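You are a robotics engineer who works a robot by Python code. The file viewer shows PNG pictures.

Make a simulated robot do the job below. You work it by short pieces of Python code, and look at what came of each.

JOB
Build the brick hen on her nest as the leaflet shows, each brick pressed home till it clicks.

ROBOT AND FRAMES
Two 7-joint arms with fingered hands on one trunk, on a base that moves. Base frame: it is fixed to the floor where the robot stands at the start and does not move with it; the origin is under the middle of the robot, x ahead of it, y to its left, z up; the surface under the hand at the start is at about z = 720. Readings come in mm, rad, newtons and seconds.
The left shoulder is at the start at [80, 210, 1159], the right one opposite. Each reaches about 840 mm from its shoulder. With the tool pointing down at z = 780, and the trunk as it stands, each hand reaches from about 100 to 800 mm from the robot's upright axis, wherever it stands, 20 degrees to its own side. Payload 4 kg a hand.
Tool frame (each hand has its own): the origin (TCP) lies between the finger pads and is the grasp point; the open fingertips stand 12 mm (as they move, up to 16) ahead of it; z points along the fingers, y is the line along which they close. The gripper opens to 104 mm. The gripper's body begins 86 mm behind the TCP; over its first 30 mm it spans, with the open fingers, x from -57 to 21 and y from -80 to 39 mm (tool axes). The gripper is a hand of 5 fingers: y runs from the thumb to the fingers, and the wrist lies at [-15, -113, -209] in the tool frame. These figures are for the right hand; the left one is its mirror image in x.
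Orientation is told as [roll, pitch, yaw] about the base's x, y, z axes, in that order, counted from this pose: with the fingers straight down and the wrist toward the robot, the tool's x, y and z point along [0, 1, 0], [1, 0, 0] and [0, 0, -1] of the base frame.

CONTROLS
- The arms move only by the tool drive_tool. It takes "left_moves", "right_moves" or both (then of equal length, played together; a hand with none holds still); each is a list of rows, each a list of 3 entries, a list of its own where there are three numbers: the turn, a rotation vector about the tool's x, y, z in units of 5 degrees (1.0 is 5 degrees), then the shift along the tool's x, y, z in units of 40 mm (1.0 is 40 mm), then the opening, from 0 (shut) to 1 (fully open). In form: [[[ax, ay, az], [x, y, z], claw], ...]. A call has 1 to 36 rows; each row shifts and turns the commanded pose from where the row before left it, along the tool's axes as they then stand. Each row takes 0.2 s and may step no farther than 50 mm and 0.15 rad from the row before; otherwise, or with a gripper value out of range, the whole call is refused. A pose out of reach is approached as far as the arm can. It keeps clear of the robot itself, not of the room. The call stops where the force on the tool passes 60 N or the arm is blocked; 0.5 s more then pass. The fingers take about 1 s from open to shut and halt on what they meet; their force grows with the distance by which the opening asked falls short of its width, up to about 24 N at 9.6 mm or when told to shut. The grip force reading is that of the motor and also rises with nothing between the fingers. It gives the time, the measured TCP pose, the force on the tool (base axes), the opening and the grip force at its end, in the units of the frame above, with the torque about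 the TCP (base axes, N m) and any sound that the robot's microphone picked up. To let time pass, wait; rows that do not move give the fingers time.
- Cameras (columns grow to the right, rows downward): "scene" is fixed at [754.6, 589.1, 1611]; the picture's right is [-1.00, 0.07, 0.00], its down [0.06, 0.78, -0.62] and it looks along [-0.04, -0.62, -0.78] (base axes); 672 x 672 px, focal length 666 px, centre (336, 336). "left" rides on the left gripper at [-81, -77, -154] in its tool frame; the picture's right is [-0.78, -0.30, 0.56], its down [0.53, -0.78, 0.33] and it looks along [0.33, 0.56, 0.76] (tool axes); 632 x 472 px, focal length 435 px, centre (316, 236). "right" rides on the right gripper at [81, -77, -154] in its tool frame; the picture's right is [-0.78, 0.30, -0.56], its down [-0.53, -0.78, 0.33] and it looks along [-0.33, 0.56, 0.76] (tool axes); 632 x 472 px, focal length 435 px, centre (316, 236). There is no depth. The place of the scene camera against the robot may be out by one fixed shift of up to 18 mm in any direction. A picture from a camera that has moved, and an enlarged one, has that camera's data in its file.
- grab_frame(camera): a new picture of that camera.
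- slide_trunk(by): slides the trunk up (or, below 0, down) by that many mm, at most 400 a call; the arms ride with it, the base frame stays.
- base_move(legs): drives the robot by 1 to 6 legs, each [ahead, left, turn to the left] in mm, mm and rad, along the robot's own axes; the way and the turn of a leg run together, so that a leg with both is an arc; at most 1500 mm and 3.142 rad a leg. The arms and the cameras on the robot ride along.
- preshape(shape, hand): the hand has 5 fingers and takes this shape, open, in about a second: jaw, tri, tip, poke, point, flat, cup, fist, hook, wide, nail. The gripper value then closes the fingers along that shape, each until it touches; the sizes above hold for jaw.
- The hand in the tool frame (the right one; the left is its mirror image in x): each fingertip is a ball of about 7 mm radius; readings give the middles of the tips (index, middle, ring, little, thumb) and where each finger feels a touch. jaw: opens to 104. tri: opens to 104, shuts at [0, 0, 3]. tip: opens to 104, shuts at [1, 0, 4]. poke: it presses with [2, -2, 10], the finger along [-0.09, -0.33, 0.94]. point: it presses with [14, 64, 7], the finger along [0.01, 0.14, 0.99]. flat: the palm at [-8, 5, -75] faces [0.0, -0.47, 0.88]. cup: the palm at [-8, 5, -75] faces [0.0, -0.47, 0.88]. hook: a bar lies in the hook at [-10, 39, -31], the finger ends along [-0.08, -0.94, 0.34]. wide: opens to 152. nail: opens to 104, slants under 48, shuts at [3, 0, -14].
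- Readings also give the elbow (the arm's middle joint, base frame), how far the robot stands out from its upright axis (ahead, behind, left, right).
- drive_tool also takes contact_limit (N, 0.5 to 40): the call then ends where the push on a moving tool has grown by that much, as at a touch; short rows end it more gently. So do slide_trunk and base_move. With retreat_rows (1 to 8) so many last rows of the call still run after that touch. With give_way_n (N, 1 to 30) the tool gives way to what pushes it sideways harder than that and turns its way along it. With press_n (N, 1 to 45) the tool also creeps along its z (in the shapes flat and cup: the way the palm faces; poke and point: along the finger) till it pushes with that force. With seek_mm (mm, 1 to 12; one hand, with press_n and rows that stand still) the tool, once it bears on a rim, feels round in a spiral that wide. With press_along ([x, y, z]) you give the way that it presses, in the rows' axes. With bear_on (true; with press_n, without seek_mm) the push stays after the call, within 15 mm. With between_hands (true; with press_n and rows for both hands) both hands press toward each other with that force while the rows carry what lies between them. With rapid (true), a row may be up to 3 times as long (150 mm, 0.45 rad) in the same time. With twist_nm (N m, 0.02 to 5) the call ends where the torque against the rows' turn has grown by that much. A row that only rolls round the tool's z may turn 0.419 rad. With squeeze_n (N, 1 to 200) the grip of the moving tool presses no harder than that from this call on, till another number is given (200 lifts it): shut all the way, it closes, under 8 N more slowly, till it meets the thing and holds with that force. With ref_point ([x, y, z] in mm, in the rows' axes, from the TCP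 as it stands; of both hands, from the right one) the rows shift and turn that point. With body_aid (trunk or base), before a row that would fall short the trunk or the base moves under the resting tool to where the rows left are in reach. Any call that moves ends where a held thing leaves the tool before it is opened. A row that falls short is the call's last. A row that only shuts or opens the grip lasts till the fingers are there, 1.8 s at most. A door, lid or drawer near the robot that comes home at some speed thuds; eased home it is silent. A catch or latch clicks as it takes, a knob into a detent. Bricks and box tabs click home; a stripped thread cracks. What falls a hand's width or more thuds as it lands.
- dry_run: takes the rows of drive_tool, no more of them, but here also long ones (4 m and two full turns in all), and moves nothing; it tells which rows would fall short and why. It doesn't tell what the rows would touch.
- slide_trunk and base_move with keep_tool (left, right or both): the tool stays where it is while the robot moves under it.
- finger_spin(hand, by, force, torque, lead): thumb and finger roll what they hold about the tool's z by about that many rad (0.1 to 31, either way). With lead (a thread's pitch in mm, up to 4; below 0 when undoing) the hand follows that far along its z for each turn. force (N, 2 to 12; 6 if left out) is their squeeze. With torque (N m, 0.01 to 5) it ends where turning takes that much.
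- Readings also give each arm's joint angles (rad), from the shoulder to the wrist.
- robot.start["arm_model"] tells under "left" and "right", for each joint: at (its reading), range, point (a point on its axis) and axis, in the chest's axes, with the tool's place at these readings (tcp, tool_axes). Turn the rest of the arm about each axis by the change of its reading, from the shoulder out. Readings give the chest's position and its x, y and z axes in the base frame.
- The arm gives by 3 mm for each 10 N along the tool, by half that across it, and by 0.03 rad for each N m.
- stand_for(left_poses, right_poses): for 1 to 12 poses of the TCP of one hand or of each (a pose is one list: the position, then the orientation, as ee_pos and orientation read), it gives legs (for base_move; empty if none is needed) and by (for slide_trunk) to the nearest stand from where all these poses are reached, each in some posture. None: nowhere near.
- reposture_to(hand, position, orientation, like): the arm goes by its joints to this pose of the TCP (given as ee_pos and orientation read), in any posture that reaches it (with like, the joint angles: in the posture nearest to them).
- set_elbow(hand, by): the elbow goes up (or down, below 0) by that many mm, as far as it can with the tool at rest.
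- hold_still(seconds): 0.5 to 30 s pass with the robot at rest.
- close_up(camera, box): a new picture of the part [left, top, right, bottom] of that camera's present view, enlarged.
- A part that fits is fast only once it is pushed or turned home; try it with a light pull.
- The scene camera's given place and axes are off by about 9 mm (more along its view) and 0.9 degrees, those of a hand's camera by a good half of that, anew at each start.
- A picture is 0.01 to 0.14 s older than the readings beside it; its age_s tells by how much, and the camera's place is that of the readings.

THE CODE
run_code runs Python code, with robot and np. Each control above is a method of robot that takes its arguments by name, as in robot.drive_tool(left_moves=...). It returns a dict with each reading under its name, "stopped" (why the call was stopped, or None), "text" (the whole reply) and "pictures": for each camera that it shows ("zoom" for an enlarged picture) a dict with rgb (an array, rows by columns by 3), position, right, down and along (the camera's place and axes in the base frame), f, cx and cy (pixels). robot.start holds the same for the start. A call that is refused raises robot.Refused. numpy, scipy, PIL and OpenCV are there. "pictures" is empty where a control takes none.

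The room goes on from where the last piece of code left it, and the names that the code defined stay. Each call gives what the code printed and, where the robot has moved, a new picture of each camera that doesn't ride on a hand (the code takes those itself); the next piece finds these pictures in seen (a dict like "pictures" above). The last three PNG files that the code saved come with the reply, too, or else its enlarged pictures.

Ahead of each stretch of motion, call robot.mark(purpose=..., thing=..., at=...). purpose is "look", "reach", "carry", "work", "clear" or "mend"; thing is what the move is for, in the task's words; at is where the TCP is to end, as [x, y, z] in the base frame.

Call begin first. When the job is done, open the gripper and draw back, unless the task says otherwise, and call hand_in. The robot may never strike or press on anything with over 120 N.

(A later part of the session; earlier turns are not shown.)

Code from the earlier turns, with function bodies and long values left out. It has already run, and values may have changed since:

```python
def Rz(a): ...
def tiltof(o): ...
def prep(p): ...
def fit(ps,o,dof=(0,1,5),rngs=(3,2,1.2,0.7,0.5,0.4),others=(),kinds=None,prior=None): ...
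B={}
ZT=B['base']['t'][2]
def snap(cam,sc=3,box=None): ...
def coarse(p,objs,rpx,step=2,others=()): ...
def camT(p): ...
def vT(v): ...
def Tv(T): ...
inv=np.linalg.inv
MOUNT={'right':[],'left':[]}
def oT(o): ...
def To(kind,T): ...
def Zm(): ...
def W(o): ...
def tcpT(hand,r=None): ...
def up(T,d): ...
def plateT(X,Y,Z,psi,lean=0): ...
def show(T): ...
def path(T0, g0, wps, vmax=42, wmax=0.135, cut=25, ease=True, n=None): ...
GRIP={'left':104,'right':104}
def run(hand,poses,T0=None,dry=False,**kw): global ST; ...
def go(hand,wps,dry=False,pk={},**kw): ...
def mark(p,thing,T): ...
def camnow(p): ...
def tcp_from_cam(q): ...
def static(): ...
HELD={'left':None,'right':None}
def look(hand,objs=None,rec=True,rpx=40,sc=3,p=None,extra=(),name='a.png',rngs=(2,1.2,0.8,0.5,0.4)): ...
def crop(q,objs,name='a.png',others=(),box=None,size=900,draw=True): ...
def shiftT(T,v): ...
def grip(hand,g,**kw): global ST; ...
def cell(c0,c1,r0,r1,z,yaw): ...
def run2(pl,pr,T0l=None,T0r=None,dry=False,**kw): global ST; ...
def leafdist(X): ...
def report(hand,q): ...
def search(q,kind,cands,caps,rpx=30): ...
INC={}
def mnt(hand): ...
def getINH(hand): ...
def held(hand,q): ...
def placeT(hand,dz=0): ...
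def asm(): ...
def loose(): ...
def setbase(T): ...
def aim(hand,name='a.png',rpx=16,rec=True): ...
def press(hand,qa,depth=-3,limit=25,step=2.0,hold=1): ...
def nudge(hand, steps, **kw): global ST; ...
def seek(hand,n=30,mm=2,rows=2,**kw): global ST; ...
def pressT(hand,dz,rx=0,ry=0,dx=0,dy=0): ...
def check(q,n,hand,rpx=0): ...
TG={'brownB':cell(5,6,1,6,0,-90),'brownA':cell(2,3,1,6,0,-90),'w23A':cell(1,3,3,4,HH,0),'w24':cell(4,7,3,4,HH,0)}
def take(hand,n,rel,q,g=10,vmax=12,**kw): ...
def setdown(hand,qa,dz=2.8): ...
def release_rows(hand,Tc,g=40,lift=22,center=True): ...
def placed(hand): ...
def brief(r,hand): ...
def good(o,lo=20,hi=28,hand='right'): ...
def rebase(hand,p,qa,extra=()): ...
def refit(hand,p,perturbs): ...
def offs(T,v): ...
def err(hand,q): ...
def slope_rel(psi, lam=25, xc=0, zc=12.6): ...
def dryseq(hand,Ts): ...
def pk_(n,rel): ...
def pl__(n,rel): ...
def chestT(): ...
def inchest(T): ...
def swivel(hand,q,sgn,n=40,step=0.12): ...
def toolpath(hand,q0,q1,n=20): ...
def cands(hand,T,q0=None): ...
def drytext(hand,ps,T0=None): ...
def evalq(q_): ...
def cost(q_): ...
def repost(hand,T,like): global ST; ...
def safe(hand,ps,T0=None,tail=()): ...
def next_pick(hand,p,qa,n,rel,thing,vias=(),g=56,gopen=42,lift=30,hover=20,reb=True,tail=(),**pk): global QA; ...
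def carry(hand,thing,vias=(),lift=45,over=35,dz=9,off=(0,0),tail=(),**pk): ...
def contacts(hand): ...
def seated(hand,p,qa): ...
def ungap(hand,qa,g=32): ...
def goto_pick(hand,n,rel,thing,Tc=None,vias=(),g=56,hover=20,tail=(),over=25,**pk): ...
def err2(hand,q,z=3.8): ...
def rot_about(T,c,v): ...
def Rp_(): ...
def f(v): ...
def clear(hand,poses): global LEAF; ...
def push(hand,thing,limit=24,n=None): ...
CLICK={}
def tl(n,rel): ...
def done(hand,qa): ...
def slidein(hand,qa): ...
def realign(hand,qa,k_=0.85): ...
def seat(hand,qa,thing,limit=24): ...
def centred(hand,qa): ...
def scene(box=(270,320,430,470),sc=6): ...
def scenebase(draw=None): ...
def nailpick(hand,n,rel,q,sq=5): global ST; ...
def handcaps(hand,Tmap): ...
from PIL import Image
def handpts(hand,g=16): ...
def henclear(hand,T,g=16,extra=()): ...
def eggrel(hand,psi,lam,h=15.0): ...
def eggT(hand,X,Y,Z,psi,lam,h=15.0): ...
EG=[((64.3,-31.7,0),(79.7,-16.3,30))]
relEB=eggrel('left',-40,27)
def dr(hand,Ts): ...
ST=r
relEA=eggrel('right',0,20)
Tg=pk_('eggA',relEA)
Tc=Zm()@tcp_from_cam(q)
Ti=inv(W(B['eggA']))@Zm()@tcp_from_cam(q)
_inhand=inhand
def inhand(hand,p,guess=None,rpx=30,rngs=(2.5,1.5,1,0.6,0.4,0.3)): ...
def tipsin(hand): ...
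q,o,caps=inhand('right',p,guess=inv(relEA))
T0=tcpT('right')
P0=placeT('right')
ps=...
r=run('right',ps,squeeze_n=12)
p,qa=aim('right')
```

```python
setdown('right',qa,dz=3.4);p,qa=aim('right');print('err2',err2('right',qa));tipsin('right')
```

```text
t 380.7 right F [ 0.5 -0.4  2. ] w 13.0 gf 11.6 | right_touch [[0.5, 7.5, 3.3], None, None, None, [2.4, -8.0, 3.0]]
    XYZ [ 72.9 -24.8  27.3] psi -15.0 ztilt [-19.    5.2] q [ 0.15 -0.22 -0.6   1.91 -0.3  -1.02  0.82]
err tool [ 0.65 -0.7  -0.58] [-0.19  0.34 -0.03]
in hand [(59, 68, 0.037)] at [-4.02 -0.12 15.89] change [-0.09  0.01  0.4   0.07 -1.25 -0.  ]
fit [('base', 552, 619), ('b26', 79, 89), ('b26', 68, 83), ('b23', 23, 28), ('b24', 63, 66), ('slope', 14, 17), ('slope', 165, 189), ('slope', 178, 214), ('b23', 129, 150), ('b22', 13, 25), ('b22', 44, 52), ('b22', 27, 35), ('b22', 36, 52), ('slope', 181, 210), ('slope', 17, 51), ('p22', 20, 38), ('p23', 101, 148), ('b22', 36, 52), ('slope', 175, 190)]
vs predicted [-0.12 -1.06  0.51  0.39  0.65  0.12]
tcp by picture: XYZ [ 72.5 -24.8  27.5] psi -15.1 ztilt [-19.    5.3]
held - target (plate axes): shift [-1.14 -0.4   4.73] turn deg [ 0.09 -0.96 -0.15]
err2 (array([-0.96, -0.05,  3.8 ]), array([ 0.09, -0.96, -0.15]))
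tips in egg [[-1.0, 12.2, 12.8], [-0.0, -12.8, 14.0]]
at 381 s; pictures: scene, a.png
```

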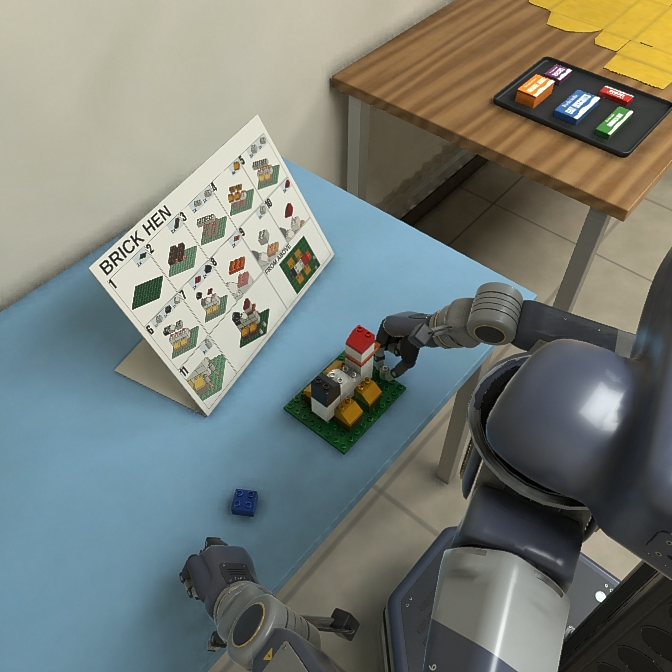

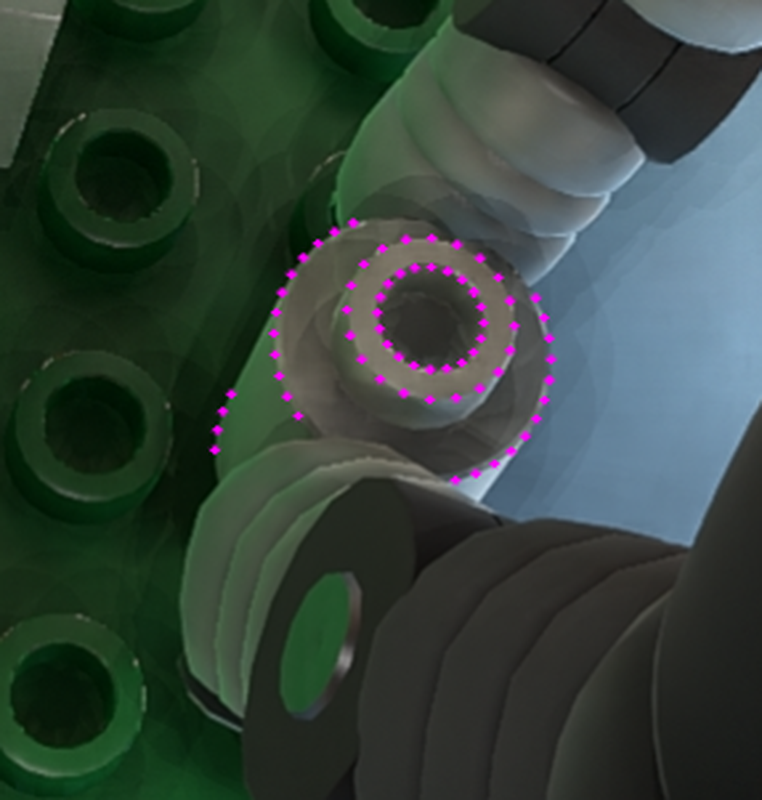

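```python
r=nudge('right',[(0.6,0.05,0.2),(0.55,0.05,-0.2),(0,0,-0.4)])
p,qa=aim('right');print('err2',err2('right',qa));tipsin('right')
```

```text
t 381.3 right F [ 1.1 -0.6  3.3] w 12.8 gf 11.9 | right_touch [[1.1, 7.5, 3.1], None, None, None, [1.4, -8.5, 1.9]]
    XYZ [ 73.6 -24.9  26.6] psi -15.0 ztilt [-19.    5.3] q [ 0.15 -0.22 -0.6   1.91 -0.3  -1.02  0.82]
force plate axes [-0.32  1.21  3.3 ]
in hand [(62, 70, 0.036)] at [-3.31 -0.07 16.12] change [-0.76  0.07  0.05 -0.34  0.74  0.  ]
fit [('base', 566, 626), ('b26', 62, 89), ('b26', 64, 81), ('b23', 21, 27), ('b24', 65, 66), ('slope', 14, 17), ('slope', 165, 187), ('slope', 179, 214), ('b23', 125, 149), ('b22', 12, 25), ('b22', 44, 52), ('b22', 29, 34), ('b22', 36, 52), ('slope', 185, 210), ('slope', 16, 50), ('p22', 24, 38), ('p23', 104, 149), ('b22', 36, 52), ('slope', 175, 190)]
vs predicted [-0.71 -2.19  0.03  0.28  0.47  0.07]
tcp by picture: XYZ [ 73.3 -25.1  27.4] psi -15.1 ztilt [-19.    5.4]
held - target (plate axes): shift [-1.09 -0.46  4.68] turn deg [ 0.   -0.18 -0.14]
err2 (array([-0.92, -0.12,  3.8 ]), array([ 0.  , -0.18, -0.14]))
tips in egg [[-0.4, 12.1, 12.8], [0.1, -13.9, 13.9]]
at 381 s; pictures: scene, a.png
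```

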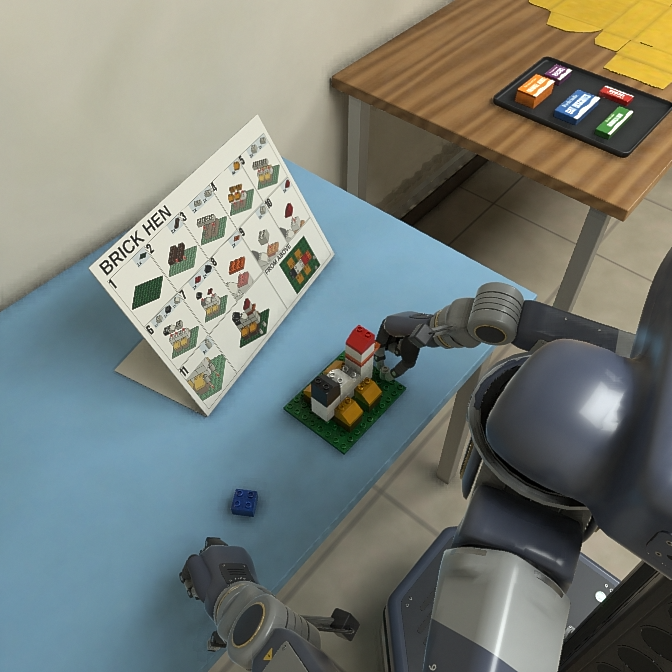

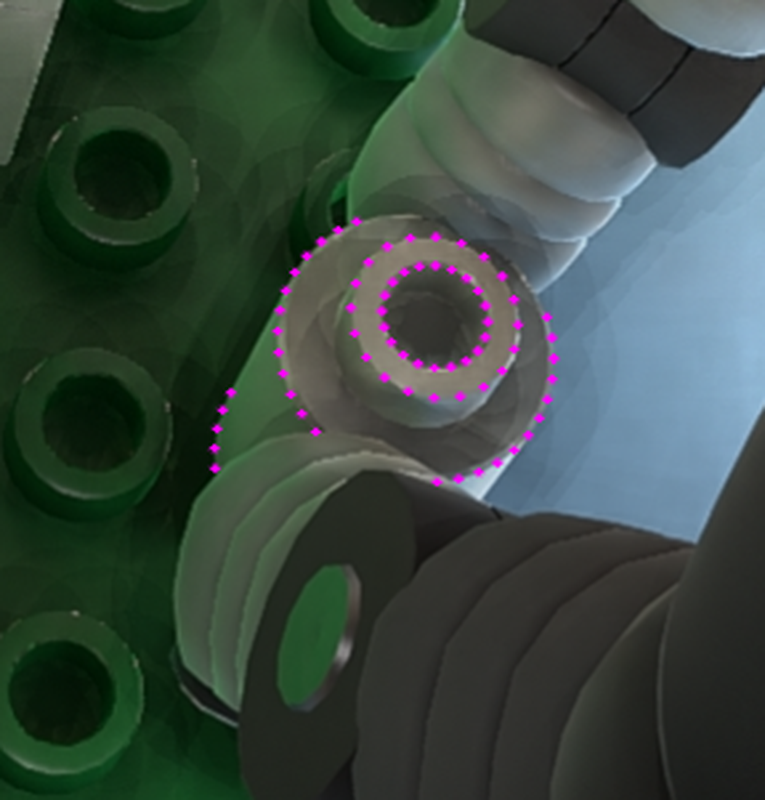

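```python
r=nudge('right',[(0.1,0.1,1.4),(0.1,0.05,0.3),(0,0,-0.8),(0,0,-0.7)])
p,qa=aim('right');print('err2',err2('right',qa));tipsin('right')
```

```text
t 382.3 right F [-0.4  0.4  2.1] w 13.1 gf 11.8 | right_touch [[0.9, 7.6, 2.8], None, None, None, [2.1, -7.2, 3.0]]
    XYZ [ 72.9 -24.4  27. ] psi -15.0 ztilt [-19.    5.2] q [ 0.15 -0.22 -0.6   1.91 -0.3  -1.02  0.82]
force plate axes [-0.01 -0.57  2.1 ]
in hand [(60, 68, 0.035)] at [-3.61 -0.24 16.2 ] change [ 0.24 -0.15 -0.18 -0.46  0.85  0.02]
fit [('base', 567, 626), ('b26', 61, 89), ('b26', 67, 79), ('b23', 22, 27), ('b24', 63, 66), ('slope', 16, 17), ('slope', 153, 181), ('slope', 170, 214), ('b23', 128, 148), ('b22', 12, 23), ('b22', 42, 52), ('b22', 25, 33), ('b22', 36, 52), ('slope', 186, 210), ('slope', 14, 48), ('p22', 21, 38), ('p23', 108, 149), ('b22', 36, 52), ('slope', 176, 190)]
vs predicted [-0.05 -0.58  1.21  0.69  0.53  0.39]
tcp by picture: XYZ [ 74.  -24.6  26.6] psi -15.1 ztilt [-19.    5.3]
held - target (plate axes): shift [-0.17 -0.25  3.75] turn deg [-0.34  0.73 -0.1 ]
err2 (array([-0.18, -0.27,  3.8 ]), array([-0.34,  0.73, -0.1 ]))
tips in egg [[-0.8, 12.2, 13.1], [0.1, -12.2, 14.3]]
at 382 s; pictures: scene, a.png
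```

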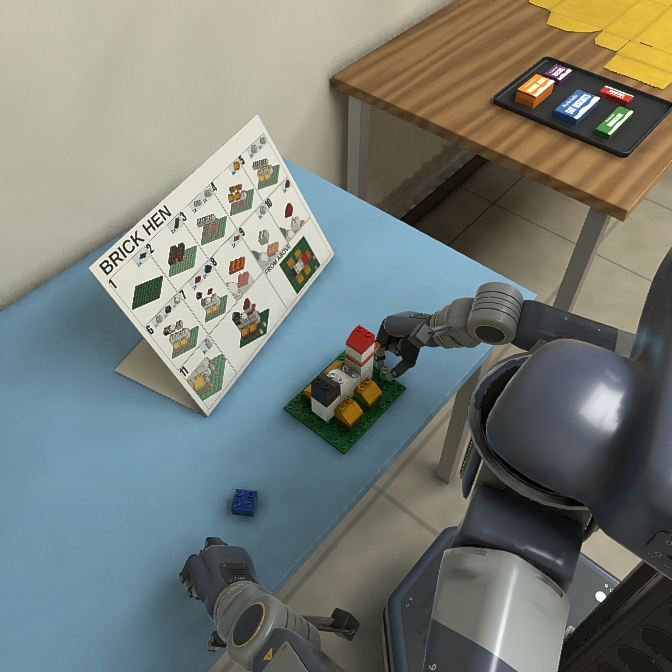

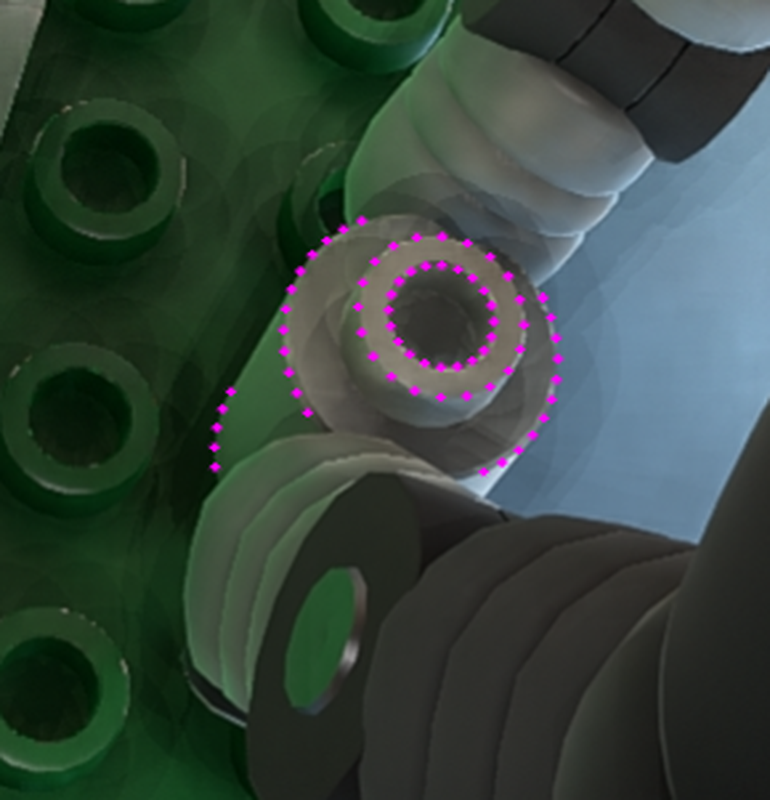

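```python
mark('work','press the egg home',placeT('right'))
r=nudge('right',[(0,0,-2.0)]*5+[(0,0,0)],contact_limit=11,squeeze_n=16);CLICK['eggA']=r.get('heard');print(r.get('heard'))
p,qa=aim('right');print('err2',err2('right',qa,0));tipsin('right')
```

```text
t 384.1 right F [-0.2  0.   2.3] w 12.4 gf 16.1 STOP: stopped in row 6 (right hand): the force on the tool changed by as much as was asked; the commanded pose now l | right_touch [[5.1, 8.4, 4.4], None, None, None, [2.1, -8.0, 1.7]] | heard click
    XYZ [ 73.1 -25.   23.5] psi -15.0 ztilt [-19.2   5.5] q [ 0.15 -0.23 -0.59  1.9  -0.3  -0.99  0.81]
force plate axes [ 0.14 -0.15  2.3 ]
click
in hand [(63, 70, 0.039)] at [-2.44  0.32 16.06] change [-1.08  0.57  0.54  0.75 -0.85 -0.  ]
fit [('base', 559, 618), ('b26', 58, 89), ('b26', 63, 77), ('b23', 20, 26), ('b24', 66, 66), ('slope', 147, 168), ('slope', 184, 214), ('b23', 124, 147), ('b22', 12, 21), ('b22', 39, 52), ('b22', 29, 31), ('b22', 35, 52), ('slope', 179, 210), ('slope', 11, 45), ('p22', 20, 38), ('p23', 106, 152), ('b22', 34, 52), ('slope', 142, 157)]
vs predicted [-0.99 -0.79  0.17 -0.09  1.13  1.04]
tcp by picture: XYZ [ 74.9 -25.2  22.7] psi -15.2 ztilt [-19.1   5.6]
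held - target (plate axes): shift [-0.14  0.05  0.3 ] turn deg [ 0.45 -0.17 -0.22]
err2 (array([-0.08,  0.17,  0.  ]), array([ 0.45, -0.17, -0.22]))
tips in egg [[-3.8, 11.7, 13.6], [1.6, -12.5, 14.0]]
at 384 s; pictures: scene, a.png
```

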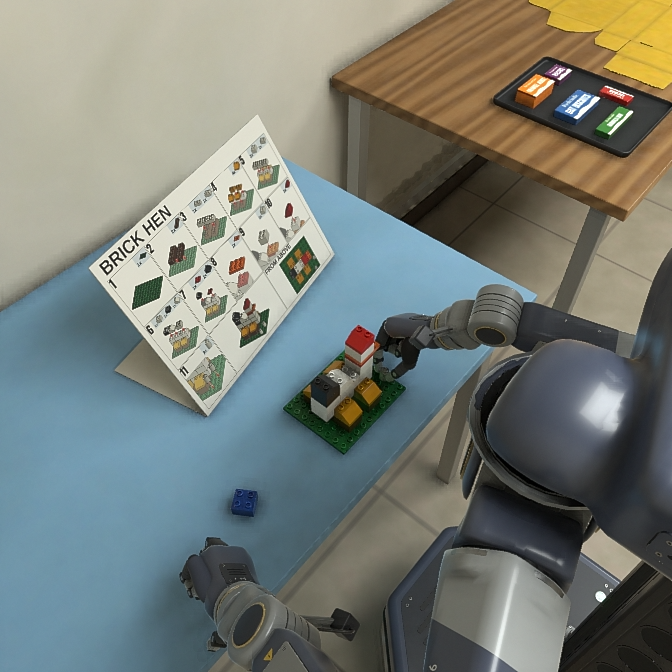

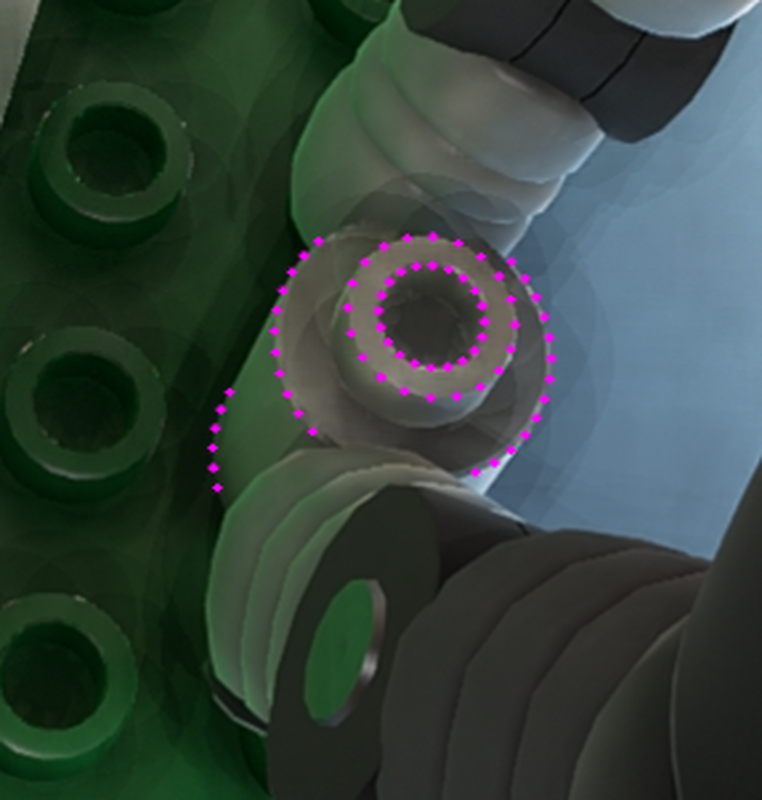

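```python
done('right',qa)
Tc=Zm()@tcp_from_cam(qa);Tp=plateT(275,-150,150,10,-8)
T1=offs(Tc,[3,-0.7,7])
ps=[(up(Tc,0.8),30),(up(Tc,1.2),30),(T1,30)]+path(T1,30,[(offs(Tc,[22,-8,32]),32),(offs(Tc,[85,-48,70]),60),(Tp,104)],cut=16)
for T,g in ps: print(show(T),round(g),henclear('right',T,g).min())
assert min(henclear('right',T,g).min() for T,g in ps)>8
safe('right',ps,Tc);placed('right');mark('clear','egg',Tp)
r=run('right',ps,T0=Tc,squeeze_n=200);print(r.get('heard'))
ps_=scenebase('b.png');check(ps_,'eggA','right') if False else None
```

```text
DONE? eggA True [-0.08  0.17  0.  ] [ 0.45 -0.17 -0.22]
XYZ [ 74.9 -25.2  23.5] psi -15.2 ztilt [-19.1   5.6] 30 14.0
XYZ [ 74.9 -25.2  23.9] psi -15.2 ztilt [-19.1   5.6] 30 14.0
XYZ [ 77.9 -25.9  29.7] psi -15.2 ztilt [-19.1   5.6] 30 18.0
XYZ [ 90.1 -30.7  45.6] psi -15.2 ztilt [-19.1   5.6] 31 30.0
XYZ [119.2 -47.4  68.1] psi -15.2 ztilt [-19.1   5.6] 42 57.0
XYZ [150.2 -67.1  86.8] psi -15.2 ztilt [-19.1   5.6] 56 87.0
XYZ [181.3 -87.5 103.3] psi -10.5 ztilt [-17.3   3.9] 68 119.0
XYZ [ 212.6 -108.3  118.9] psi -3.7 ztilt [-14.4   1.8] 80 149.0
XYZ [ 243.8 -129.2  134.4] psi 3.2 ztilt [-11.2   0. ] 92 178.0
XYZ [ 265.6 -143.8  145.3] psi 8.0 ztilt [-8.9 -1. ] 100 198.0
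XYZ [ 275. -150.  150.] psi 10.0 ztilt [-7.9 -1.4] 104 207.0
t 387.6 right F [-0.1  0.3  0.2] w 95.8 gf 0.1
    XYZ [ 276.4 -147.5  147.8] psi 10.4 ztilt [-7.9 -1.3] q [ 0.29 -0.26  0.44  2.46  0.7  -1.79 -0.54]
err tool [-2.1   2.26  1.96] [-0.06  0.07 -0.42]
None
scene: plate moved [-0.53  0.28  0.    0.    0.    0.12] [(1076, 1157, 0.036)] from start [ 5.38 -7.15  0.  ] -0.13732163132726782
at 388 s; pictures: scene, b.png
```

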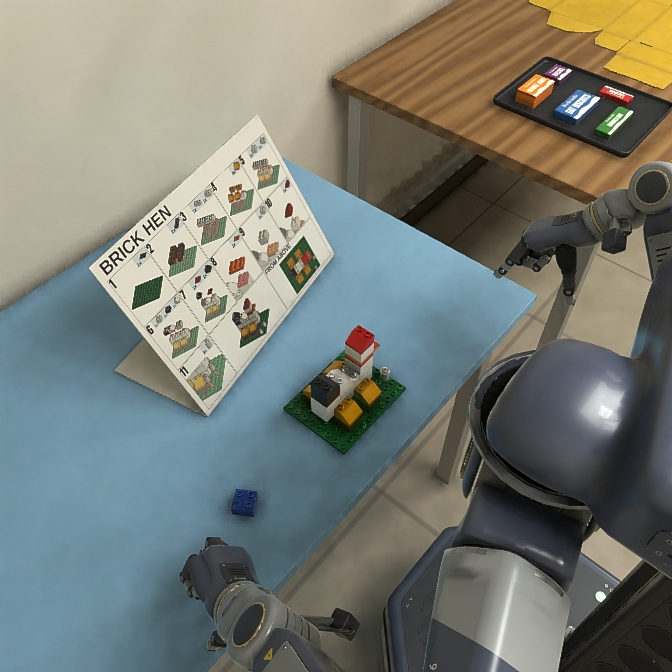

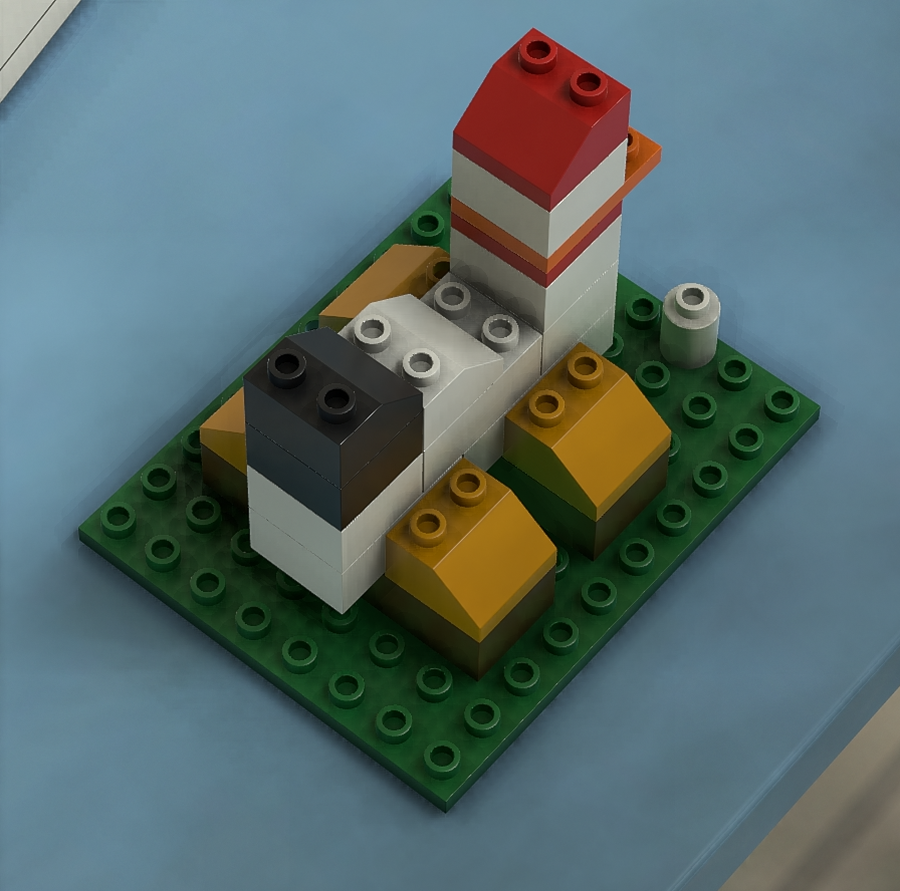

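```python
Tg=pk_('eggB',relEB);mark('reach','egg',Tg)
r=robot.preshape(shape='tip',hand='left');ST=r;GRIP['left']=104
p,q=look('left',objs=loose())
Tc=Zm()@tcp_from_cam(q);Tg=pk_('eggB',relEB)
ps=path(Tc,104,[(up(Tg,14),36),(up(Tg,6),30)],vmax=6,cut=3);print([round(g) for _,g in ps])
r=run('left',ps,T0=Tc);assert not r['stopped'];print(r['left_fingertips'])
p,q=look('left',objs=loose());crop(q,[B['eggB']],others=handcaps('left',tcp_from_cam(q)),size=500)
Ti=inv(W(B['eggB']))@Zm()@tcp_from_cam(q);print([(Ti@np.r_[ST['left_fingertips'][i],1])[:3].round(1) for i in (0,4)]);print(show(Tg))
```

```text
fit [('b22', 264, 269), ('egg', 86, 93)]
vs predicted [ 0.01 -0.13 -0.63  0.36  0.3  -0.54]
tcp by picture: XYZ [-367.4  -86.3   43.2] psi -40.3 ztilt [-20.   16.2]
[87, 54, 34, 31, 30]
t 397.3 left F [-0.6 -0.4 -0.4] w 30.8 gf 9.7
    XYZ [-365.1  -86.2   24.4] psi -40.2 ztilt [-19.8  16.8] q [ 1.86  1.45 -2.46  1.89 -0.27 -0.12  0.73]
err tool [ 0.01 -1.25  0.01] [-0.07 -0.02  0.11]
[[-1.1, 16.4, 2.5], [9.4, -3.7, -49.4], [24.1, -7.3, -56.3], [36.1, -7.3, -62.9], [0.0, -21.9, 2.4]]
fit [('b22', 242, 266), ('egg', 79, 93)]
vs predicted [-0.24  0.63  0.39 -0.09  0.26 -0.35]
tcp by picture: XYZ [-364.6  -85.4   24.8] psi -40.2 ztilt [-19.8  16.8]
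[array([11.1, 11.7, 22.1]), array([-14.3, -16.9,  22.6])]
XYZ [-364.3  -85.2   18.5] psi -40.1 ztilt [-19.9  16.7]
at 397 s; pictures: scene, a.png
```

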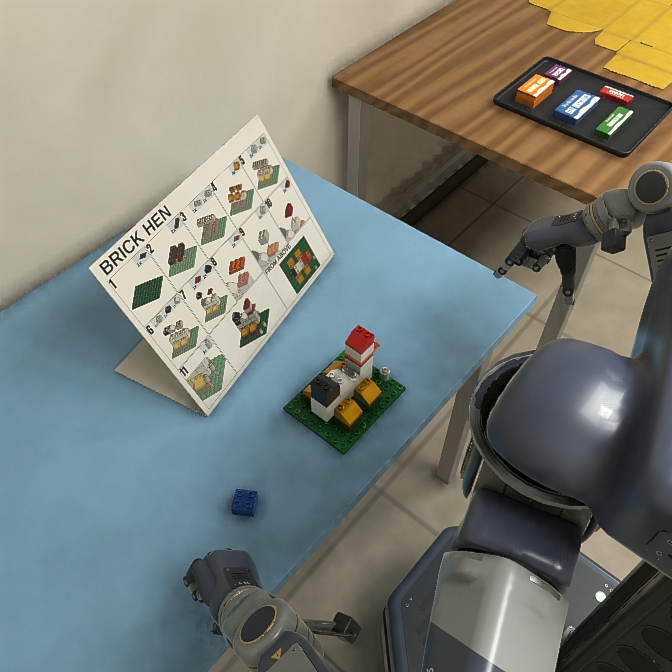

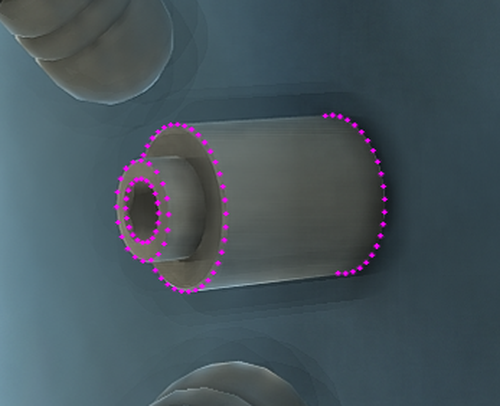

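```python
print(r['text'])
p2=robot.grab_frame(camera='left');Image.fromarray(p2['pictures']['left']['rgb']).resize((1264,944)).save('z1.png');print(p2.get('text'))
```

```text
t: 397.3
left_ee_pos: [894.1, 316.6, 744.8]
left_orientation: [0.471, 0.0, -1.46]
left_ft_force: [-0.6, -0.4, -0.4]
left_moment: [0.02, 0.0, -0.02]
left_width: 30.8
left_gripper_force: 9.7
left_shape: tip
left_fingertips: [[-1.1, 16.4, 2.5], [9.4, -3.7, -49.4], [24.1, -7.3, -56.3], [36.1, -7.3, -62.9], [0.0, -21.9, 2.4]]
left_joint angles: [1.862, 1.445, -2.464, 1.892, -0.271, -0.124, 0.728]
left_elbow: [710.0, 623.5, 1138.4]
right_ee_pos: [407.8, -106.6, 867.7]
right_orientation: [0.141, 0.0, -0.58]
right_ft_force: [0.9, 0.3, 0.0]
right_moment: [0.02, -0.02, -0.03]
right_width: 100.5
right_gripper_force: 0.0
right_shape: tip
right_fingertips: [[0.0, 56.0, 2.7], [-7.6, -3.5, -47.3], [-24.9, -7.3, -54.6], [-37.6, -7.6, -62.4], [0.4, -59.1, 2.4]]
right_joint angles: [0.297, -0.258, 0.431, 2.461, 0.698, -1.794, -0.534]
right_elbow: [245.4, 140.7, 878.1]
left joints allow a turn about the tool's z of: [1.396, 0.0]
trunk travel left (down, up): [-536.0, 304.0]
robot x, y, heading: [375.6, 261.1, -0.779]
stands out: [368.0, 270.0, 560.0, 359.0]
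chest position: [378.4, 261.8, 1161.5]
chest axes: [[0.7122, -0.702, -0.0007], [0.702, 0.7122, -0.0009], [0.0011, 0.0001, 1.0]]
taken
at 397 s; pictures: z1.png
```

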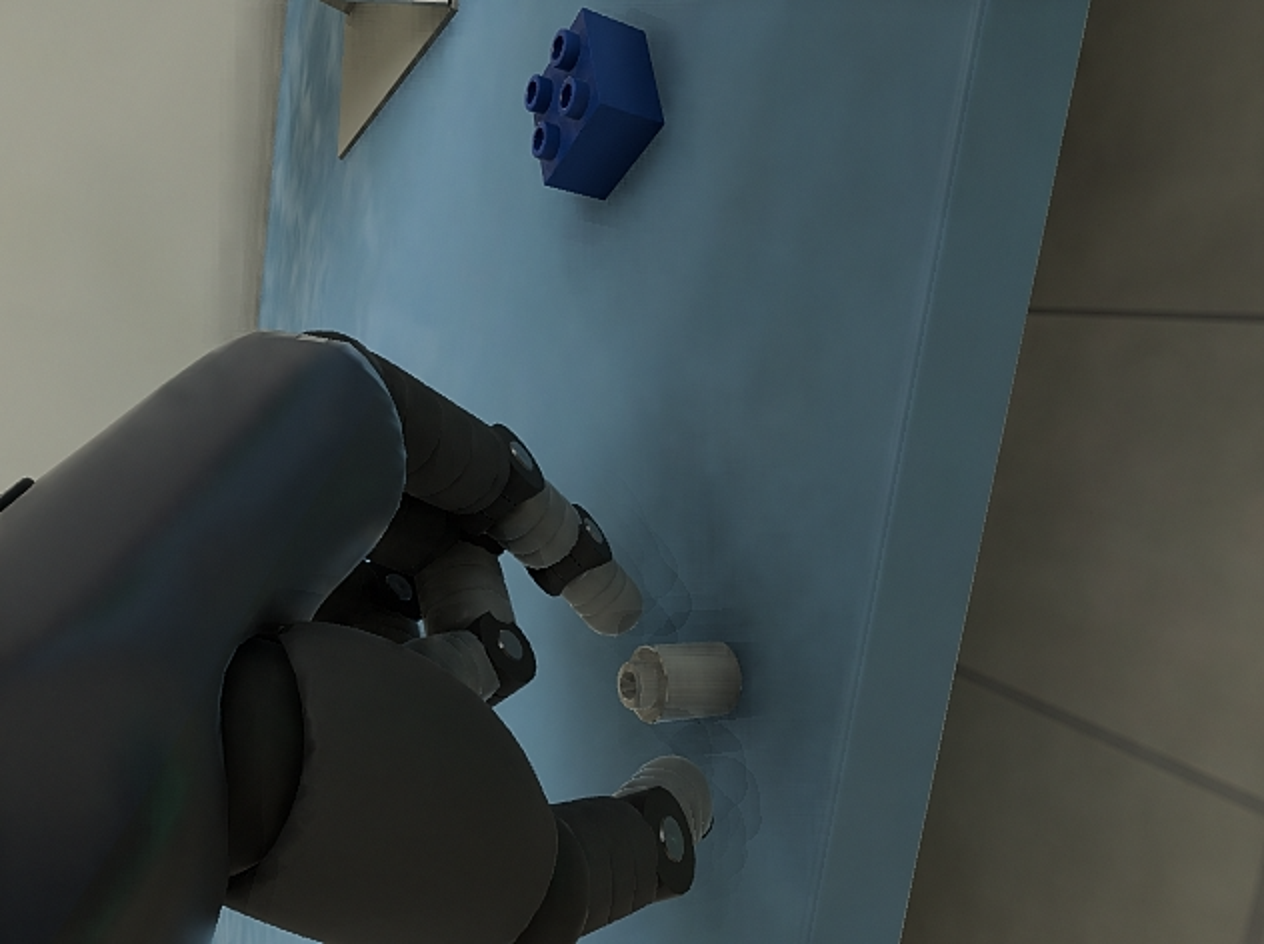

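```python
r=robot.hold_still(seconds=0.5);ST=r;brief(r,'left');print(r['left_fingertips'])
Tg=pk_('eggB',relEB);P0=pl__('eggB',relEB)
ps=path(tcpT('left'),30,[(Tg,30),(offs(Tg,[8,-6,30]),0),(offs(P0,[-170,-62,45]),0),(offs(P0,[-5,-42,32]),0),(offs(P0,[0,-5,19]),0),(offs(P0,[0,0,8]),0),(P0,0)],cut=16,vmax=40)
print(len(ps),drytext('left',ps))
for T,g in ps: print(show(T),henclear('left',T,extra=EG))
```

```text
t 397.8 left F [-1.1  0.4 -0.4] w 29.1 gf 0.0 | left_mean force [-0.01, 0.34, -0.71]
    XYZ [-364.9  -85.5   24.3] psi -40.2 ztilt [-19.8  16.8] q [ 1.86  1.44 -2.46  1.89 -0.27 -0.12  0.73]
[[0.4, 22.3, 3.9], [8.9, -4.8, -46.3], [24.8, -6.4, -55.0], [36.3, -8.3, -61.6], [0.0, -22.3, 3.8]]
15 every row is in reach
XYZ [-362.3  -86.8   26.4] psi -40.1 ztilt [-19.9  16.7] [237. 230. 304. 305. 292. 247. 361.]
XYZ [-342.3  -92.8   49.6] psi -41.9 ztilt [-19.4  17.4] [227. 220. 289. 293. 282. 237. 351.]
XYZ [-304.3  -97.2   53. ] psi -46.9 ztilt [-17.8  19. ] [201. 194. 260. 266. 251. 207. 320.]
XYZ [-266.3 -101.6   56.4] psi -51.9 ztilt [-16.   20.5] [168. 167. 235. 238. 221. 175. 289.]
XYZ [-228.2 -106.    59.8] psi -56.9 ztilt [-14.2  21.8] [140. 137. 208. 208. 186. 142. 255.]
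XYZ [-190.1 -110.3   63.1] psi -61.9 ztilt [-12.2  23. ] [117. 110. 176. 177. 154. 113. 223.]
XYZ [-152.1 -114.7   66.5] psi -66.9 ztilt [-10.2  23.9] [103.  89. 144. 149. 126.  92. 193.]
XYZ [-114.  -118.4   69.3] psi -71.6 ztilt [-8.2 24.7] [ 95.  79. 115. 122. 104.  75. 167.]
XYZ [ -76.  -114.6   66.9] psi -72.0 ztilt [-8.  24.7] [ 85.  71.  85.  94.  76.  56. 136.]
XYZ [ -37.9 -110.    63.9] psi -72.0 ztilt [-8.  24.7] [ 81.  66.  64.  74.  54.  50. 106.]
XYZ [   0.2 -105.3   60.9] psi -72.0 ztilt [-8.  24.7] [76. 73. 56. 63. 45. 53. 81.]
XYZ [  38.1 -100.6   57.9] psi -72.0 ztilt [-8.  24.7] [71. 92. 53. 57. 44. 60. 61.]
XYZ [ 54.5 -75.6  48.5] psi -72.0 ztilt [-8.  24.7] [50. 79. 33. 31. 23. 55. 33.]
XYZ [ 56.3 -58.5  33.2] psi -72.0 ztilt [-8.  24.7] [32. 61. 19. 12.  8. 47. 13.]
XYZ [ 56.4 -57.1  24.9] psi -72.0 ztilt [-8.  24.7] [25. 57. 18. 10.  7. 46. 12.]
at 398 s; pictures: scene
```

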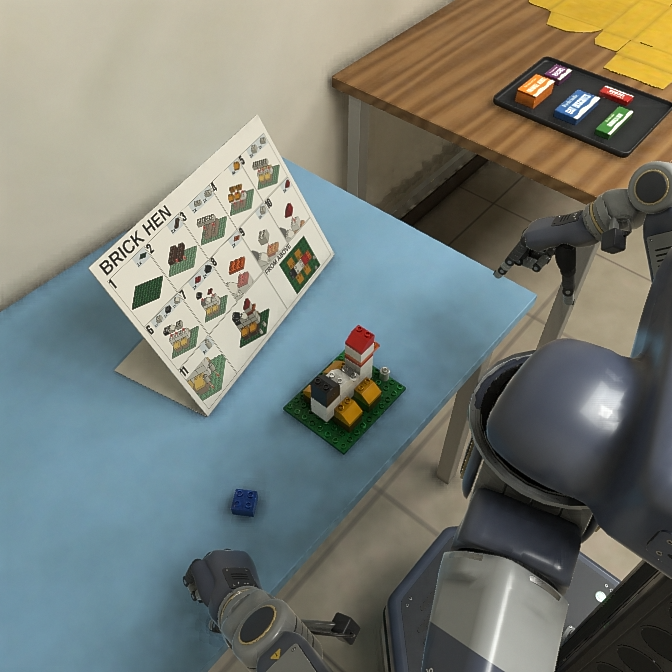

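```python
p,q=look('left',objs=loose())
Tc=Zm()@tcp_from_cam(q);Tg=pk_('eggB',relEB)
Ti=inv(W(B['eggB']))@Tc;print([(Ti@np.r_[ST['left_fingertips'][i],1])[:3].round(1) for i in (0,4)])
r=run('left',path(Tc,30,[(Tg,30)],vmax=3.5,ease=False),T0=Tc);assert not r['stopped']
r=grip('left',0,squeeze_n=7.5);print(r['left_fingertips']);HELD['left']='eggB'
p=snap('left');MOUNT['left'].append(inv(tcpT('left'))@camT(p))
q,o,caps=inhand('left',p,guess=inv(relEB));crop(q,[o],others=caps,size=600,name='b.png');print('tilt',tiltof(o),'z',o['t'][2]-ZT);tipsin('left')
```

```text
fit [('b22', 248, 266), ('egg', 80, 93)]
vs predicted [-0.05  0.18  0.35  0.59  0.12  0.26]
tcp by picture: XYZ [-365.3  -84.8   24. ] psi -40.3 ztilt [-19.8  16.8]
[array([12.7, 18.1, 20.7]), array([-15.8, -16.2,  20.6])]
t 399.0 left F [-0.4  0.8 -0.1] w 29.3 gf 0.1
    XYZ [-362.2  -85.7   18.8] psi -39.8 ztilt [-20.   16.7] q [ 1.87  1.42 -2.47  1.88 -0.28 -0.14  0.72]
err tool [-1.52  1.04 -1.17] [ 0.06  0.04 -0.27]
t 400.3 left F [-0.9  0.1  0.5] w 12.5 gf 7.5 | left_mean force [-0.16, -0.23, 0.19] | left_touch [[0.3, 8.3, 4.4], None, None, None, [0.4, -6.5, 3.7]]
    XYZ [-362.2  -85.7   18.9] psi -39.8 ztilt [-20.   16.7] q [ 1.87  1.42 -2.47  1.88 -0.28 -0.14  0.72]
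[[-1.1, 12.2, 4.4], [8.3, -4.0, -48.9], [25.2, -6.6, -57.0], [35.6, -8.0, -63.0], [0.4, -12.0, 3.0]]
in hand [(59, 75, 0.043)] at [-5.28  1.5  17.71] change [-0.68  2.53  0.26 -0.7   0.17  0.01]
tilt [ 0.39 -0.63] z 0.027844821725125257
tips in egg [[8.6, 6.5, 13.9], [-7.5, -11.6, 15.5]]
at 400 s; pictures: scene, b.png
```

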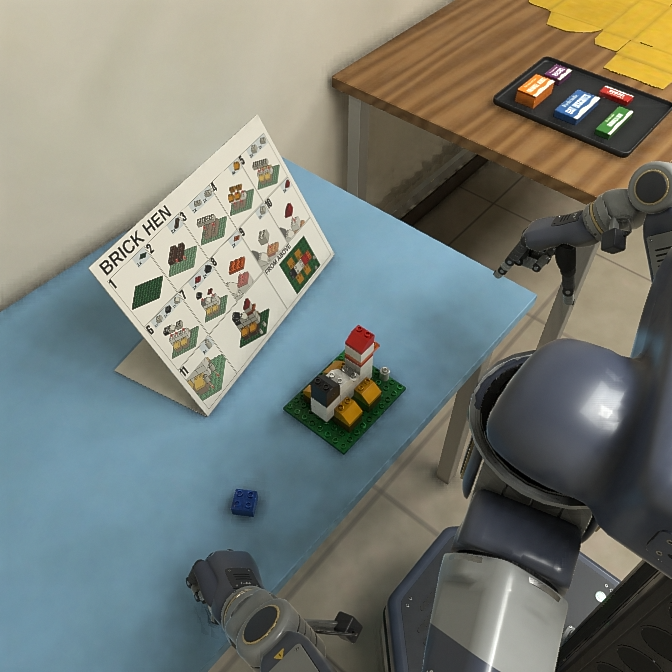

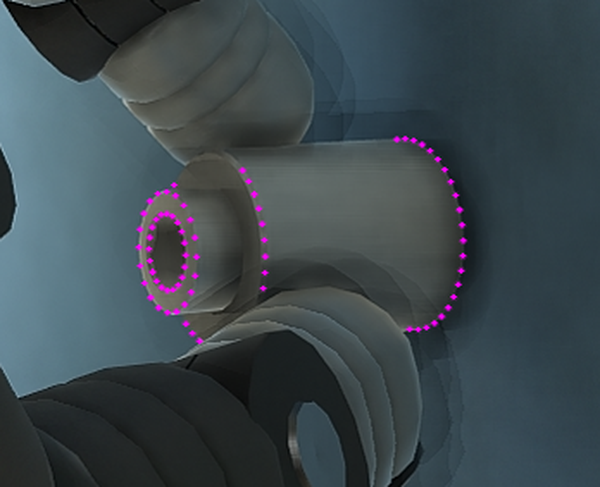

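```python
T0=tcpT('left');P0=placeT('left')
ps=path(T0,0,[(offs(T0,[6,-4,30]),0),(offs(P0,[-170,-60,44]),0),(offs(P0,[-8,-44,32]),0),(offs(P0,[0,-5,19]),0),(offs(P0,[0,0,8]),0)],cut=16,vmax=36)
print(len(ps),min(henclear('left',T,extra=EG).min() for T,g in ps));assert min(henclear('left',T,extra=EG).min() for T,g in ps)>5
safe('left',ps,None,[P0,up(P0,-6)]);mark('carry','egg',P0)
r=run('left',ps,squeeze_n=12);assert not r['stopped']
p,qa=aim('left');print(err2('left',qa,8));tipsin('left')
```

```text
16 9.0
t 404.8 left F [-0.4  0.7 -0.2] w 7.6 gf 5.2 | left_touch [[0.4, 9.5, 5.2], None, None, None, [0.3, -5.7, 3.7]]
    XYZ [ 55.  -60.5  30.3] psi -72.2 ztilt [-7.5 25.3] q [ 1.12  0.4  -2.15  1.92 -0.02 -0.96 -0.2 ]
err tool [-1.54 -0.68  1.78] [-0.1   0.07  0.19]
in hand [(64, 74, 0.032)] at [-5.52  2.12 18.74] change [ 0.2   0.65 -1.01  1.2  -1.23 -0.02]
fit [('base', 285, 395), ('b26', 18, 25), ('p23', 41, 122), ('egg', 56, 62)]
vs predicted [-0.54 -0.08 -0.66  0.99 -0.54 -0.35]
tcp by picture: XYZ [ 56.  -60.5  30.9] psi -72.3 ztilt [-7.4 25.3]
held - target (plate axes): shift [ 1.09 -0.21  5.3 ] turn deg [ 0.4  -1.76 -0.35]
(array([ 0.92, -1.43,  6.17]), array([ 0.4 , -1.76, -0.35]))
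tips in egg [[9.6, 8.4, 15.0], [-5.4, -13.0, 15.7]]
at 405 s; pictures: scene, a.png
```

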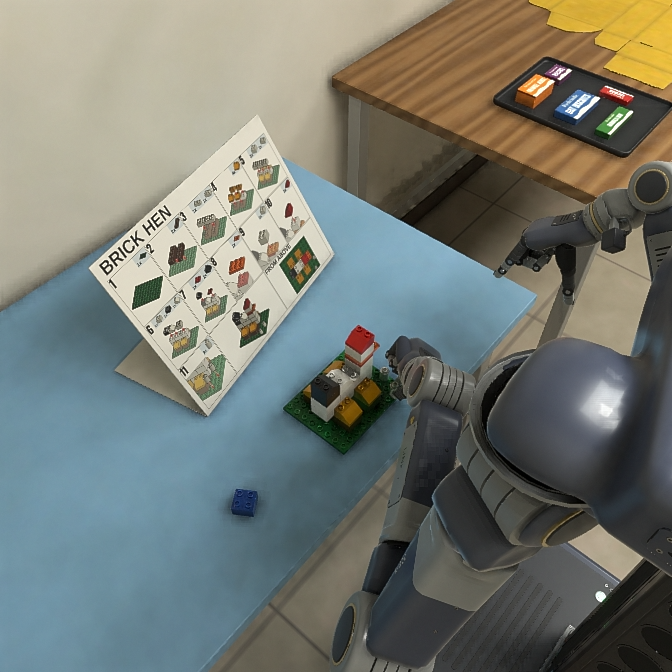

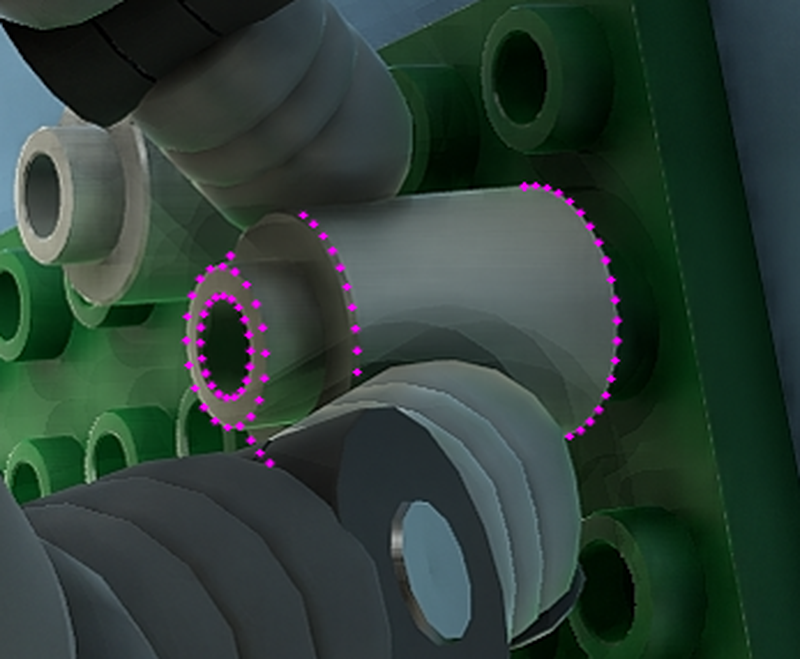

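```python
print(ST['left_fingertips'])
r=nudge('left',[(-0.7,0.2,0.2),(-0.4,0.2,-0.6),(0,0,-1.0),(0,0,-0.7)])
p,qa=aim('left');print('err2',err2('left',qa,4.0));tipsin('left')
```

```text
[[-0.2, 14.4, 4.3], [7.6, -3.0, -57.8], [24.8, -5.2, -64.8], [36.8, -5.2, -70.1], [-2.2, -11.6, 3.1]]
t 406.0 left F [ 0.4 -0.6  0.6] w 8.5 gf 4.9 | left_touch [[1.0, 8.9, 4.9], None, None, None, [0.1, -5.5, 3.4]]
    XYZ [ 55.3 -61.2  30.4] psi -72.2 ztilt [-7.5 25.3] q [ 1.13  0.41 -2.16  1.92 -0.01 -0.96 -0.2 ]
force plate axes [0.16 0.7  0.6 ]
in hand [(68, 78, 0.034)] at [-5.16  1.49 18.41] change [-0.5  -0.39  0.49 -1.77  1.66  0.01]
fit [('base', 287, 395), ('b26', 23, 27), ('p23', 39, 122), ('egg', 54, 66)]
vs predicted [-0.36  0.28 -1.13  0.5   0.22 -0.04]
tcp by picture: XYZ [ 54.7 -60.1  29.7] psi -72.3 ztilt [-7.4 25.3]
held - target (plate axes): shift [-0.87  0.08  4.57] turn deg [-0.21  0.62 -0.3 ]
err2 (array([-0.76,  0.89,  4.  ]), array([-0.21,  0.62, -0.3 ]))
tips in egg [[10.1, 7.3, 14.1], [-6.7, -12.6, 15.3]]
at 406 s; pictures: scene, a.png
```

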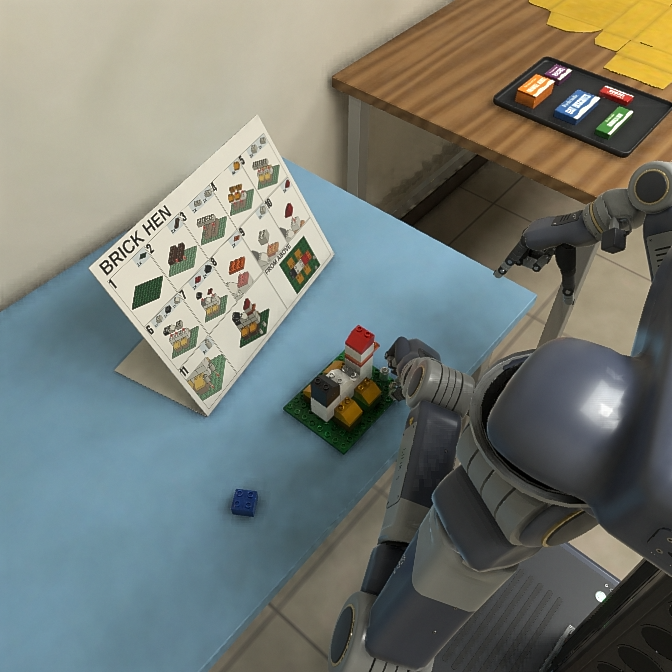

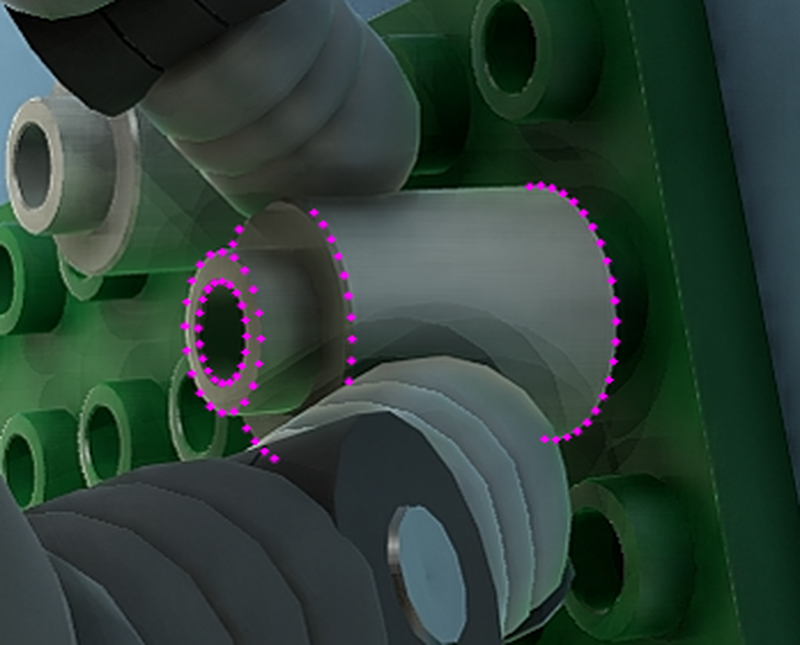

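```python
r=nudge('left',[(0.65,-0.35,0.2),(0,0,-0.6),(0,0,-0.6)])
p,qa=aim('left');print('err2',err2('left',qa,3.8));tipsin('left')
```

```text
t 407.0 left F [ 0.2 -0.5  0.2] w 8.8 gf 5.0 | left_touch [[-0.6, 9.3, 4.5], None, None, None, [-0.4, -6.6, 3.9]]
    XYZ [ 55.  -61.4  28.1] psi -72.2 ztilt [-7.5 25.3] q [ 1.13  0.41 -2.16  1.92 -0.02 -0.96 -0.2 ]
force plate axes [0.23 0.49 0.2 ]
in hand [(68, 76, 0.039)] at [-5.27  1.37 18.18] change [ 0.07 -0.25  0.12  0.27  0.07  0.  ]
fit [('base', 278, 395), ('b26', 21, 29), ('p23', 42, 118), ('egg', 58, 63)]
vs predicted [ 0.9   0.5   0.28  0.04  0.23 -0.63]
tcp by picture: XYZ [ 55.5 -60.4  28.9] psi -72.3 ztilt [-7.4 25.2]
held - target (plate axes): shift [-0.07 -0.4   3.94] turn deg [ 0.02  0.47 -0.28]
err2 (array([-0.04, -0.21,  3.8 ]), array([ 0.02,  0.47, -0.28]))
tips in egg [[9.0, 6.8, 14.3], [-6.8, -12.3, 15.2]]
at 407 s; pictures: scene, a.png
```

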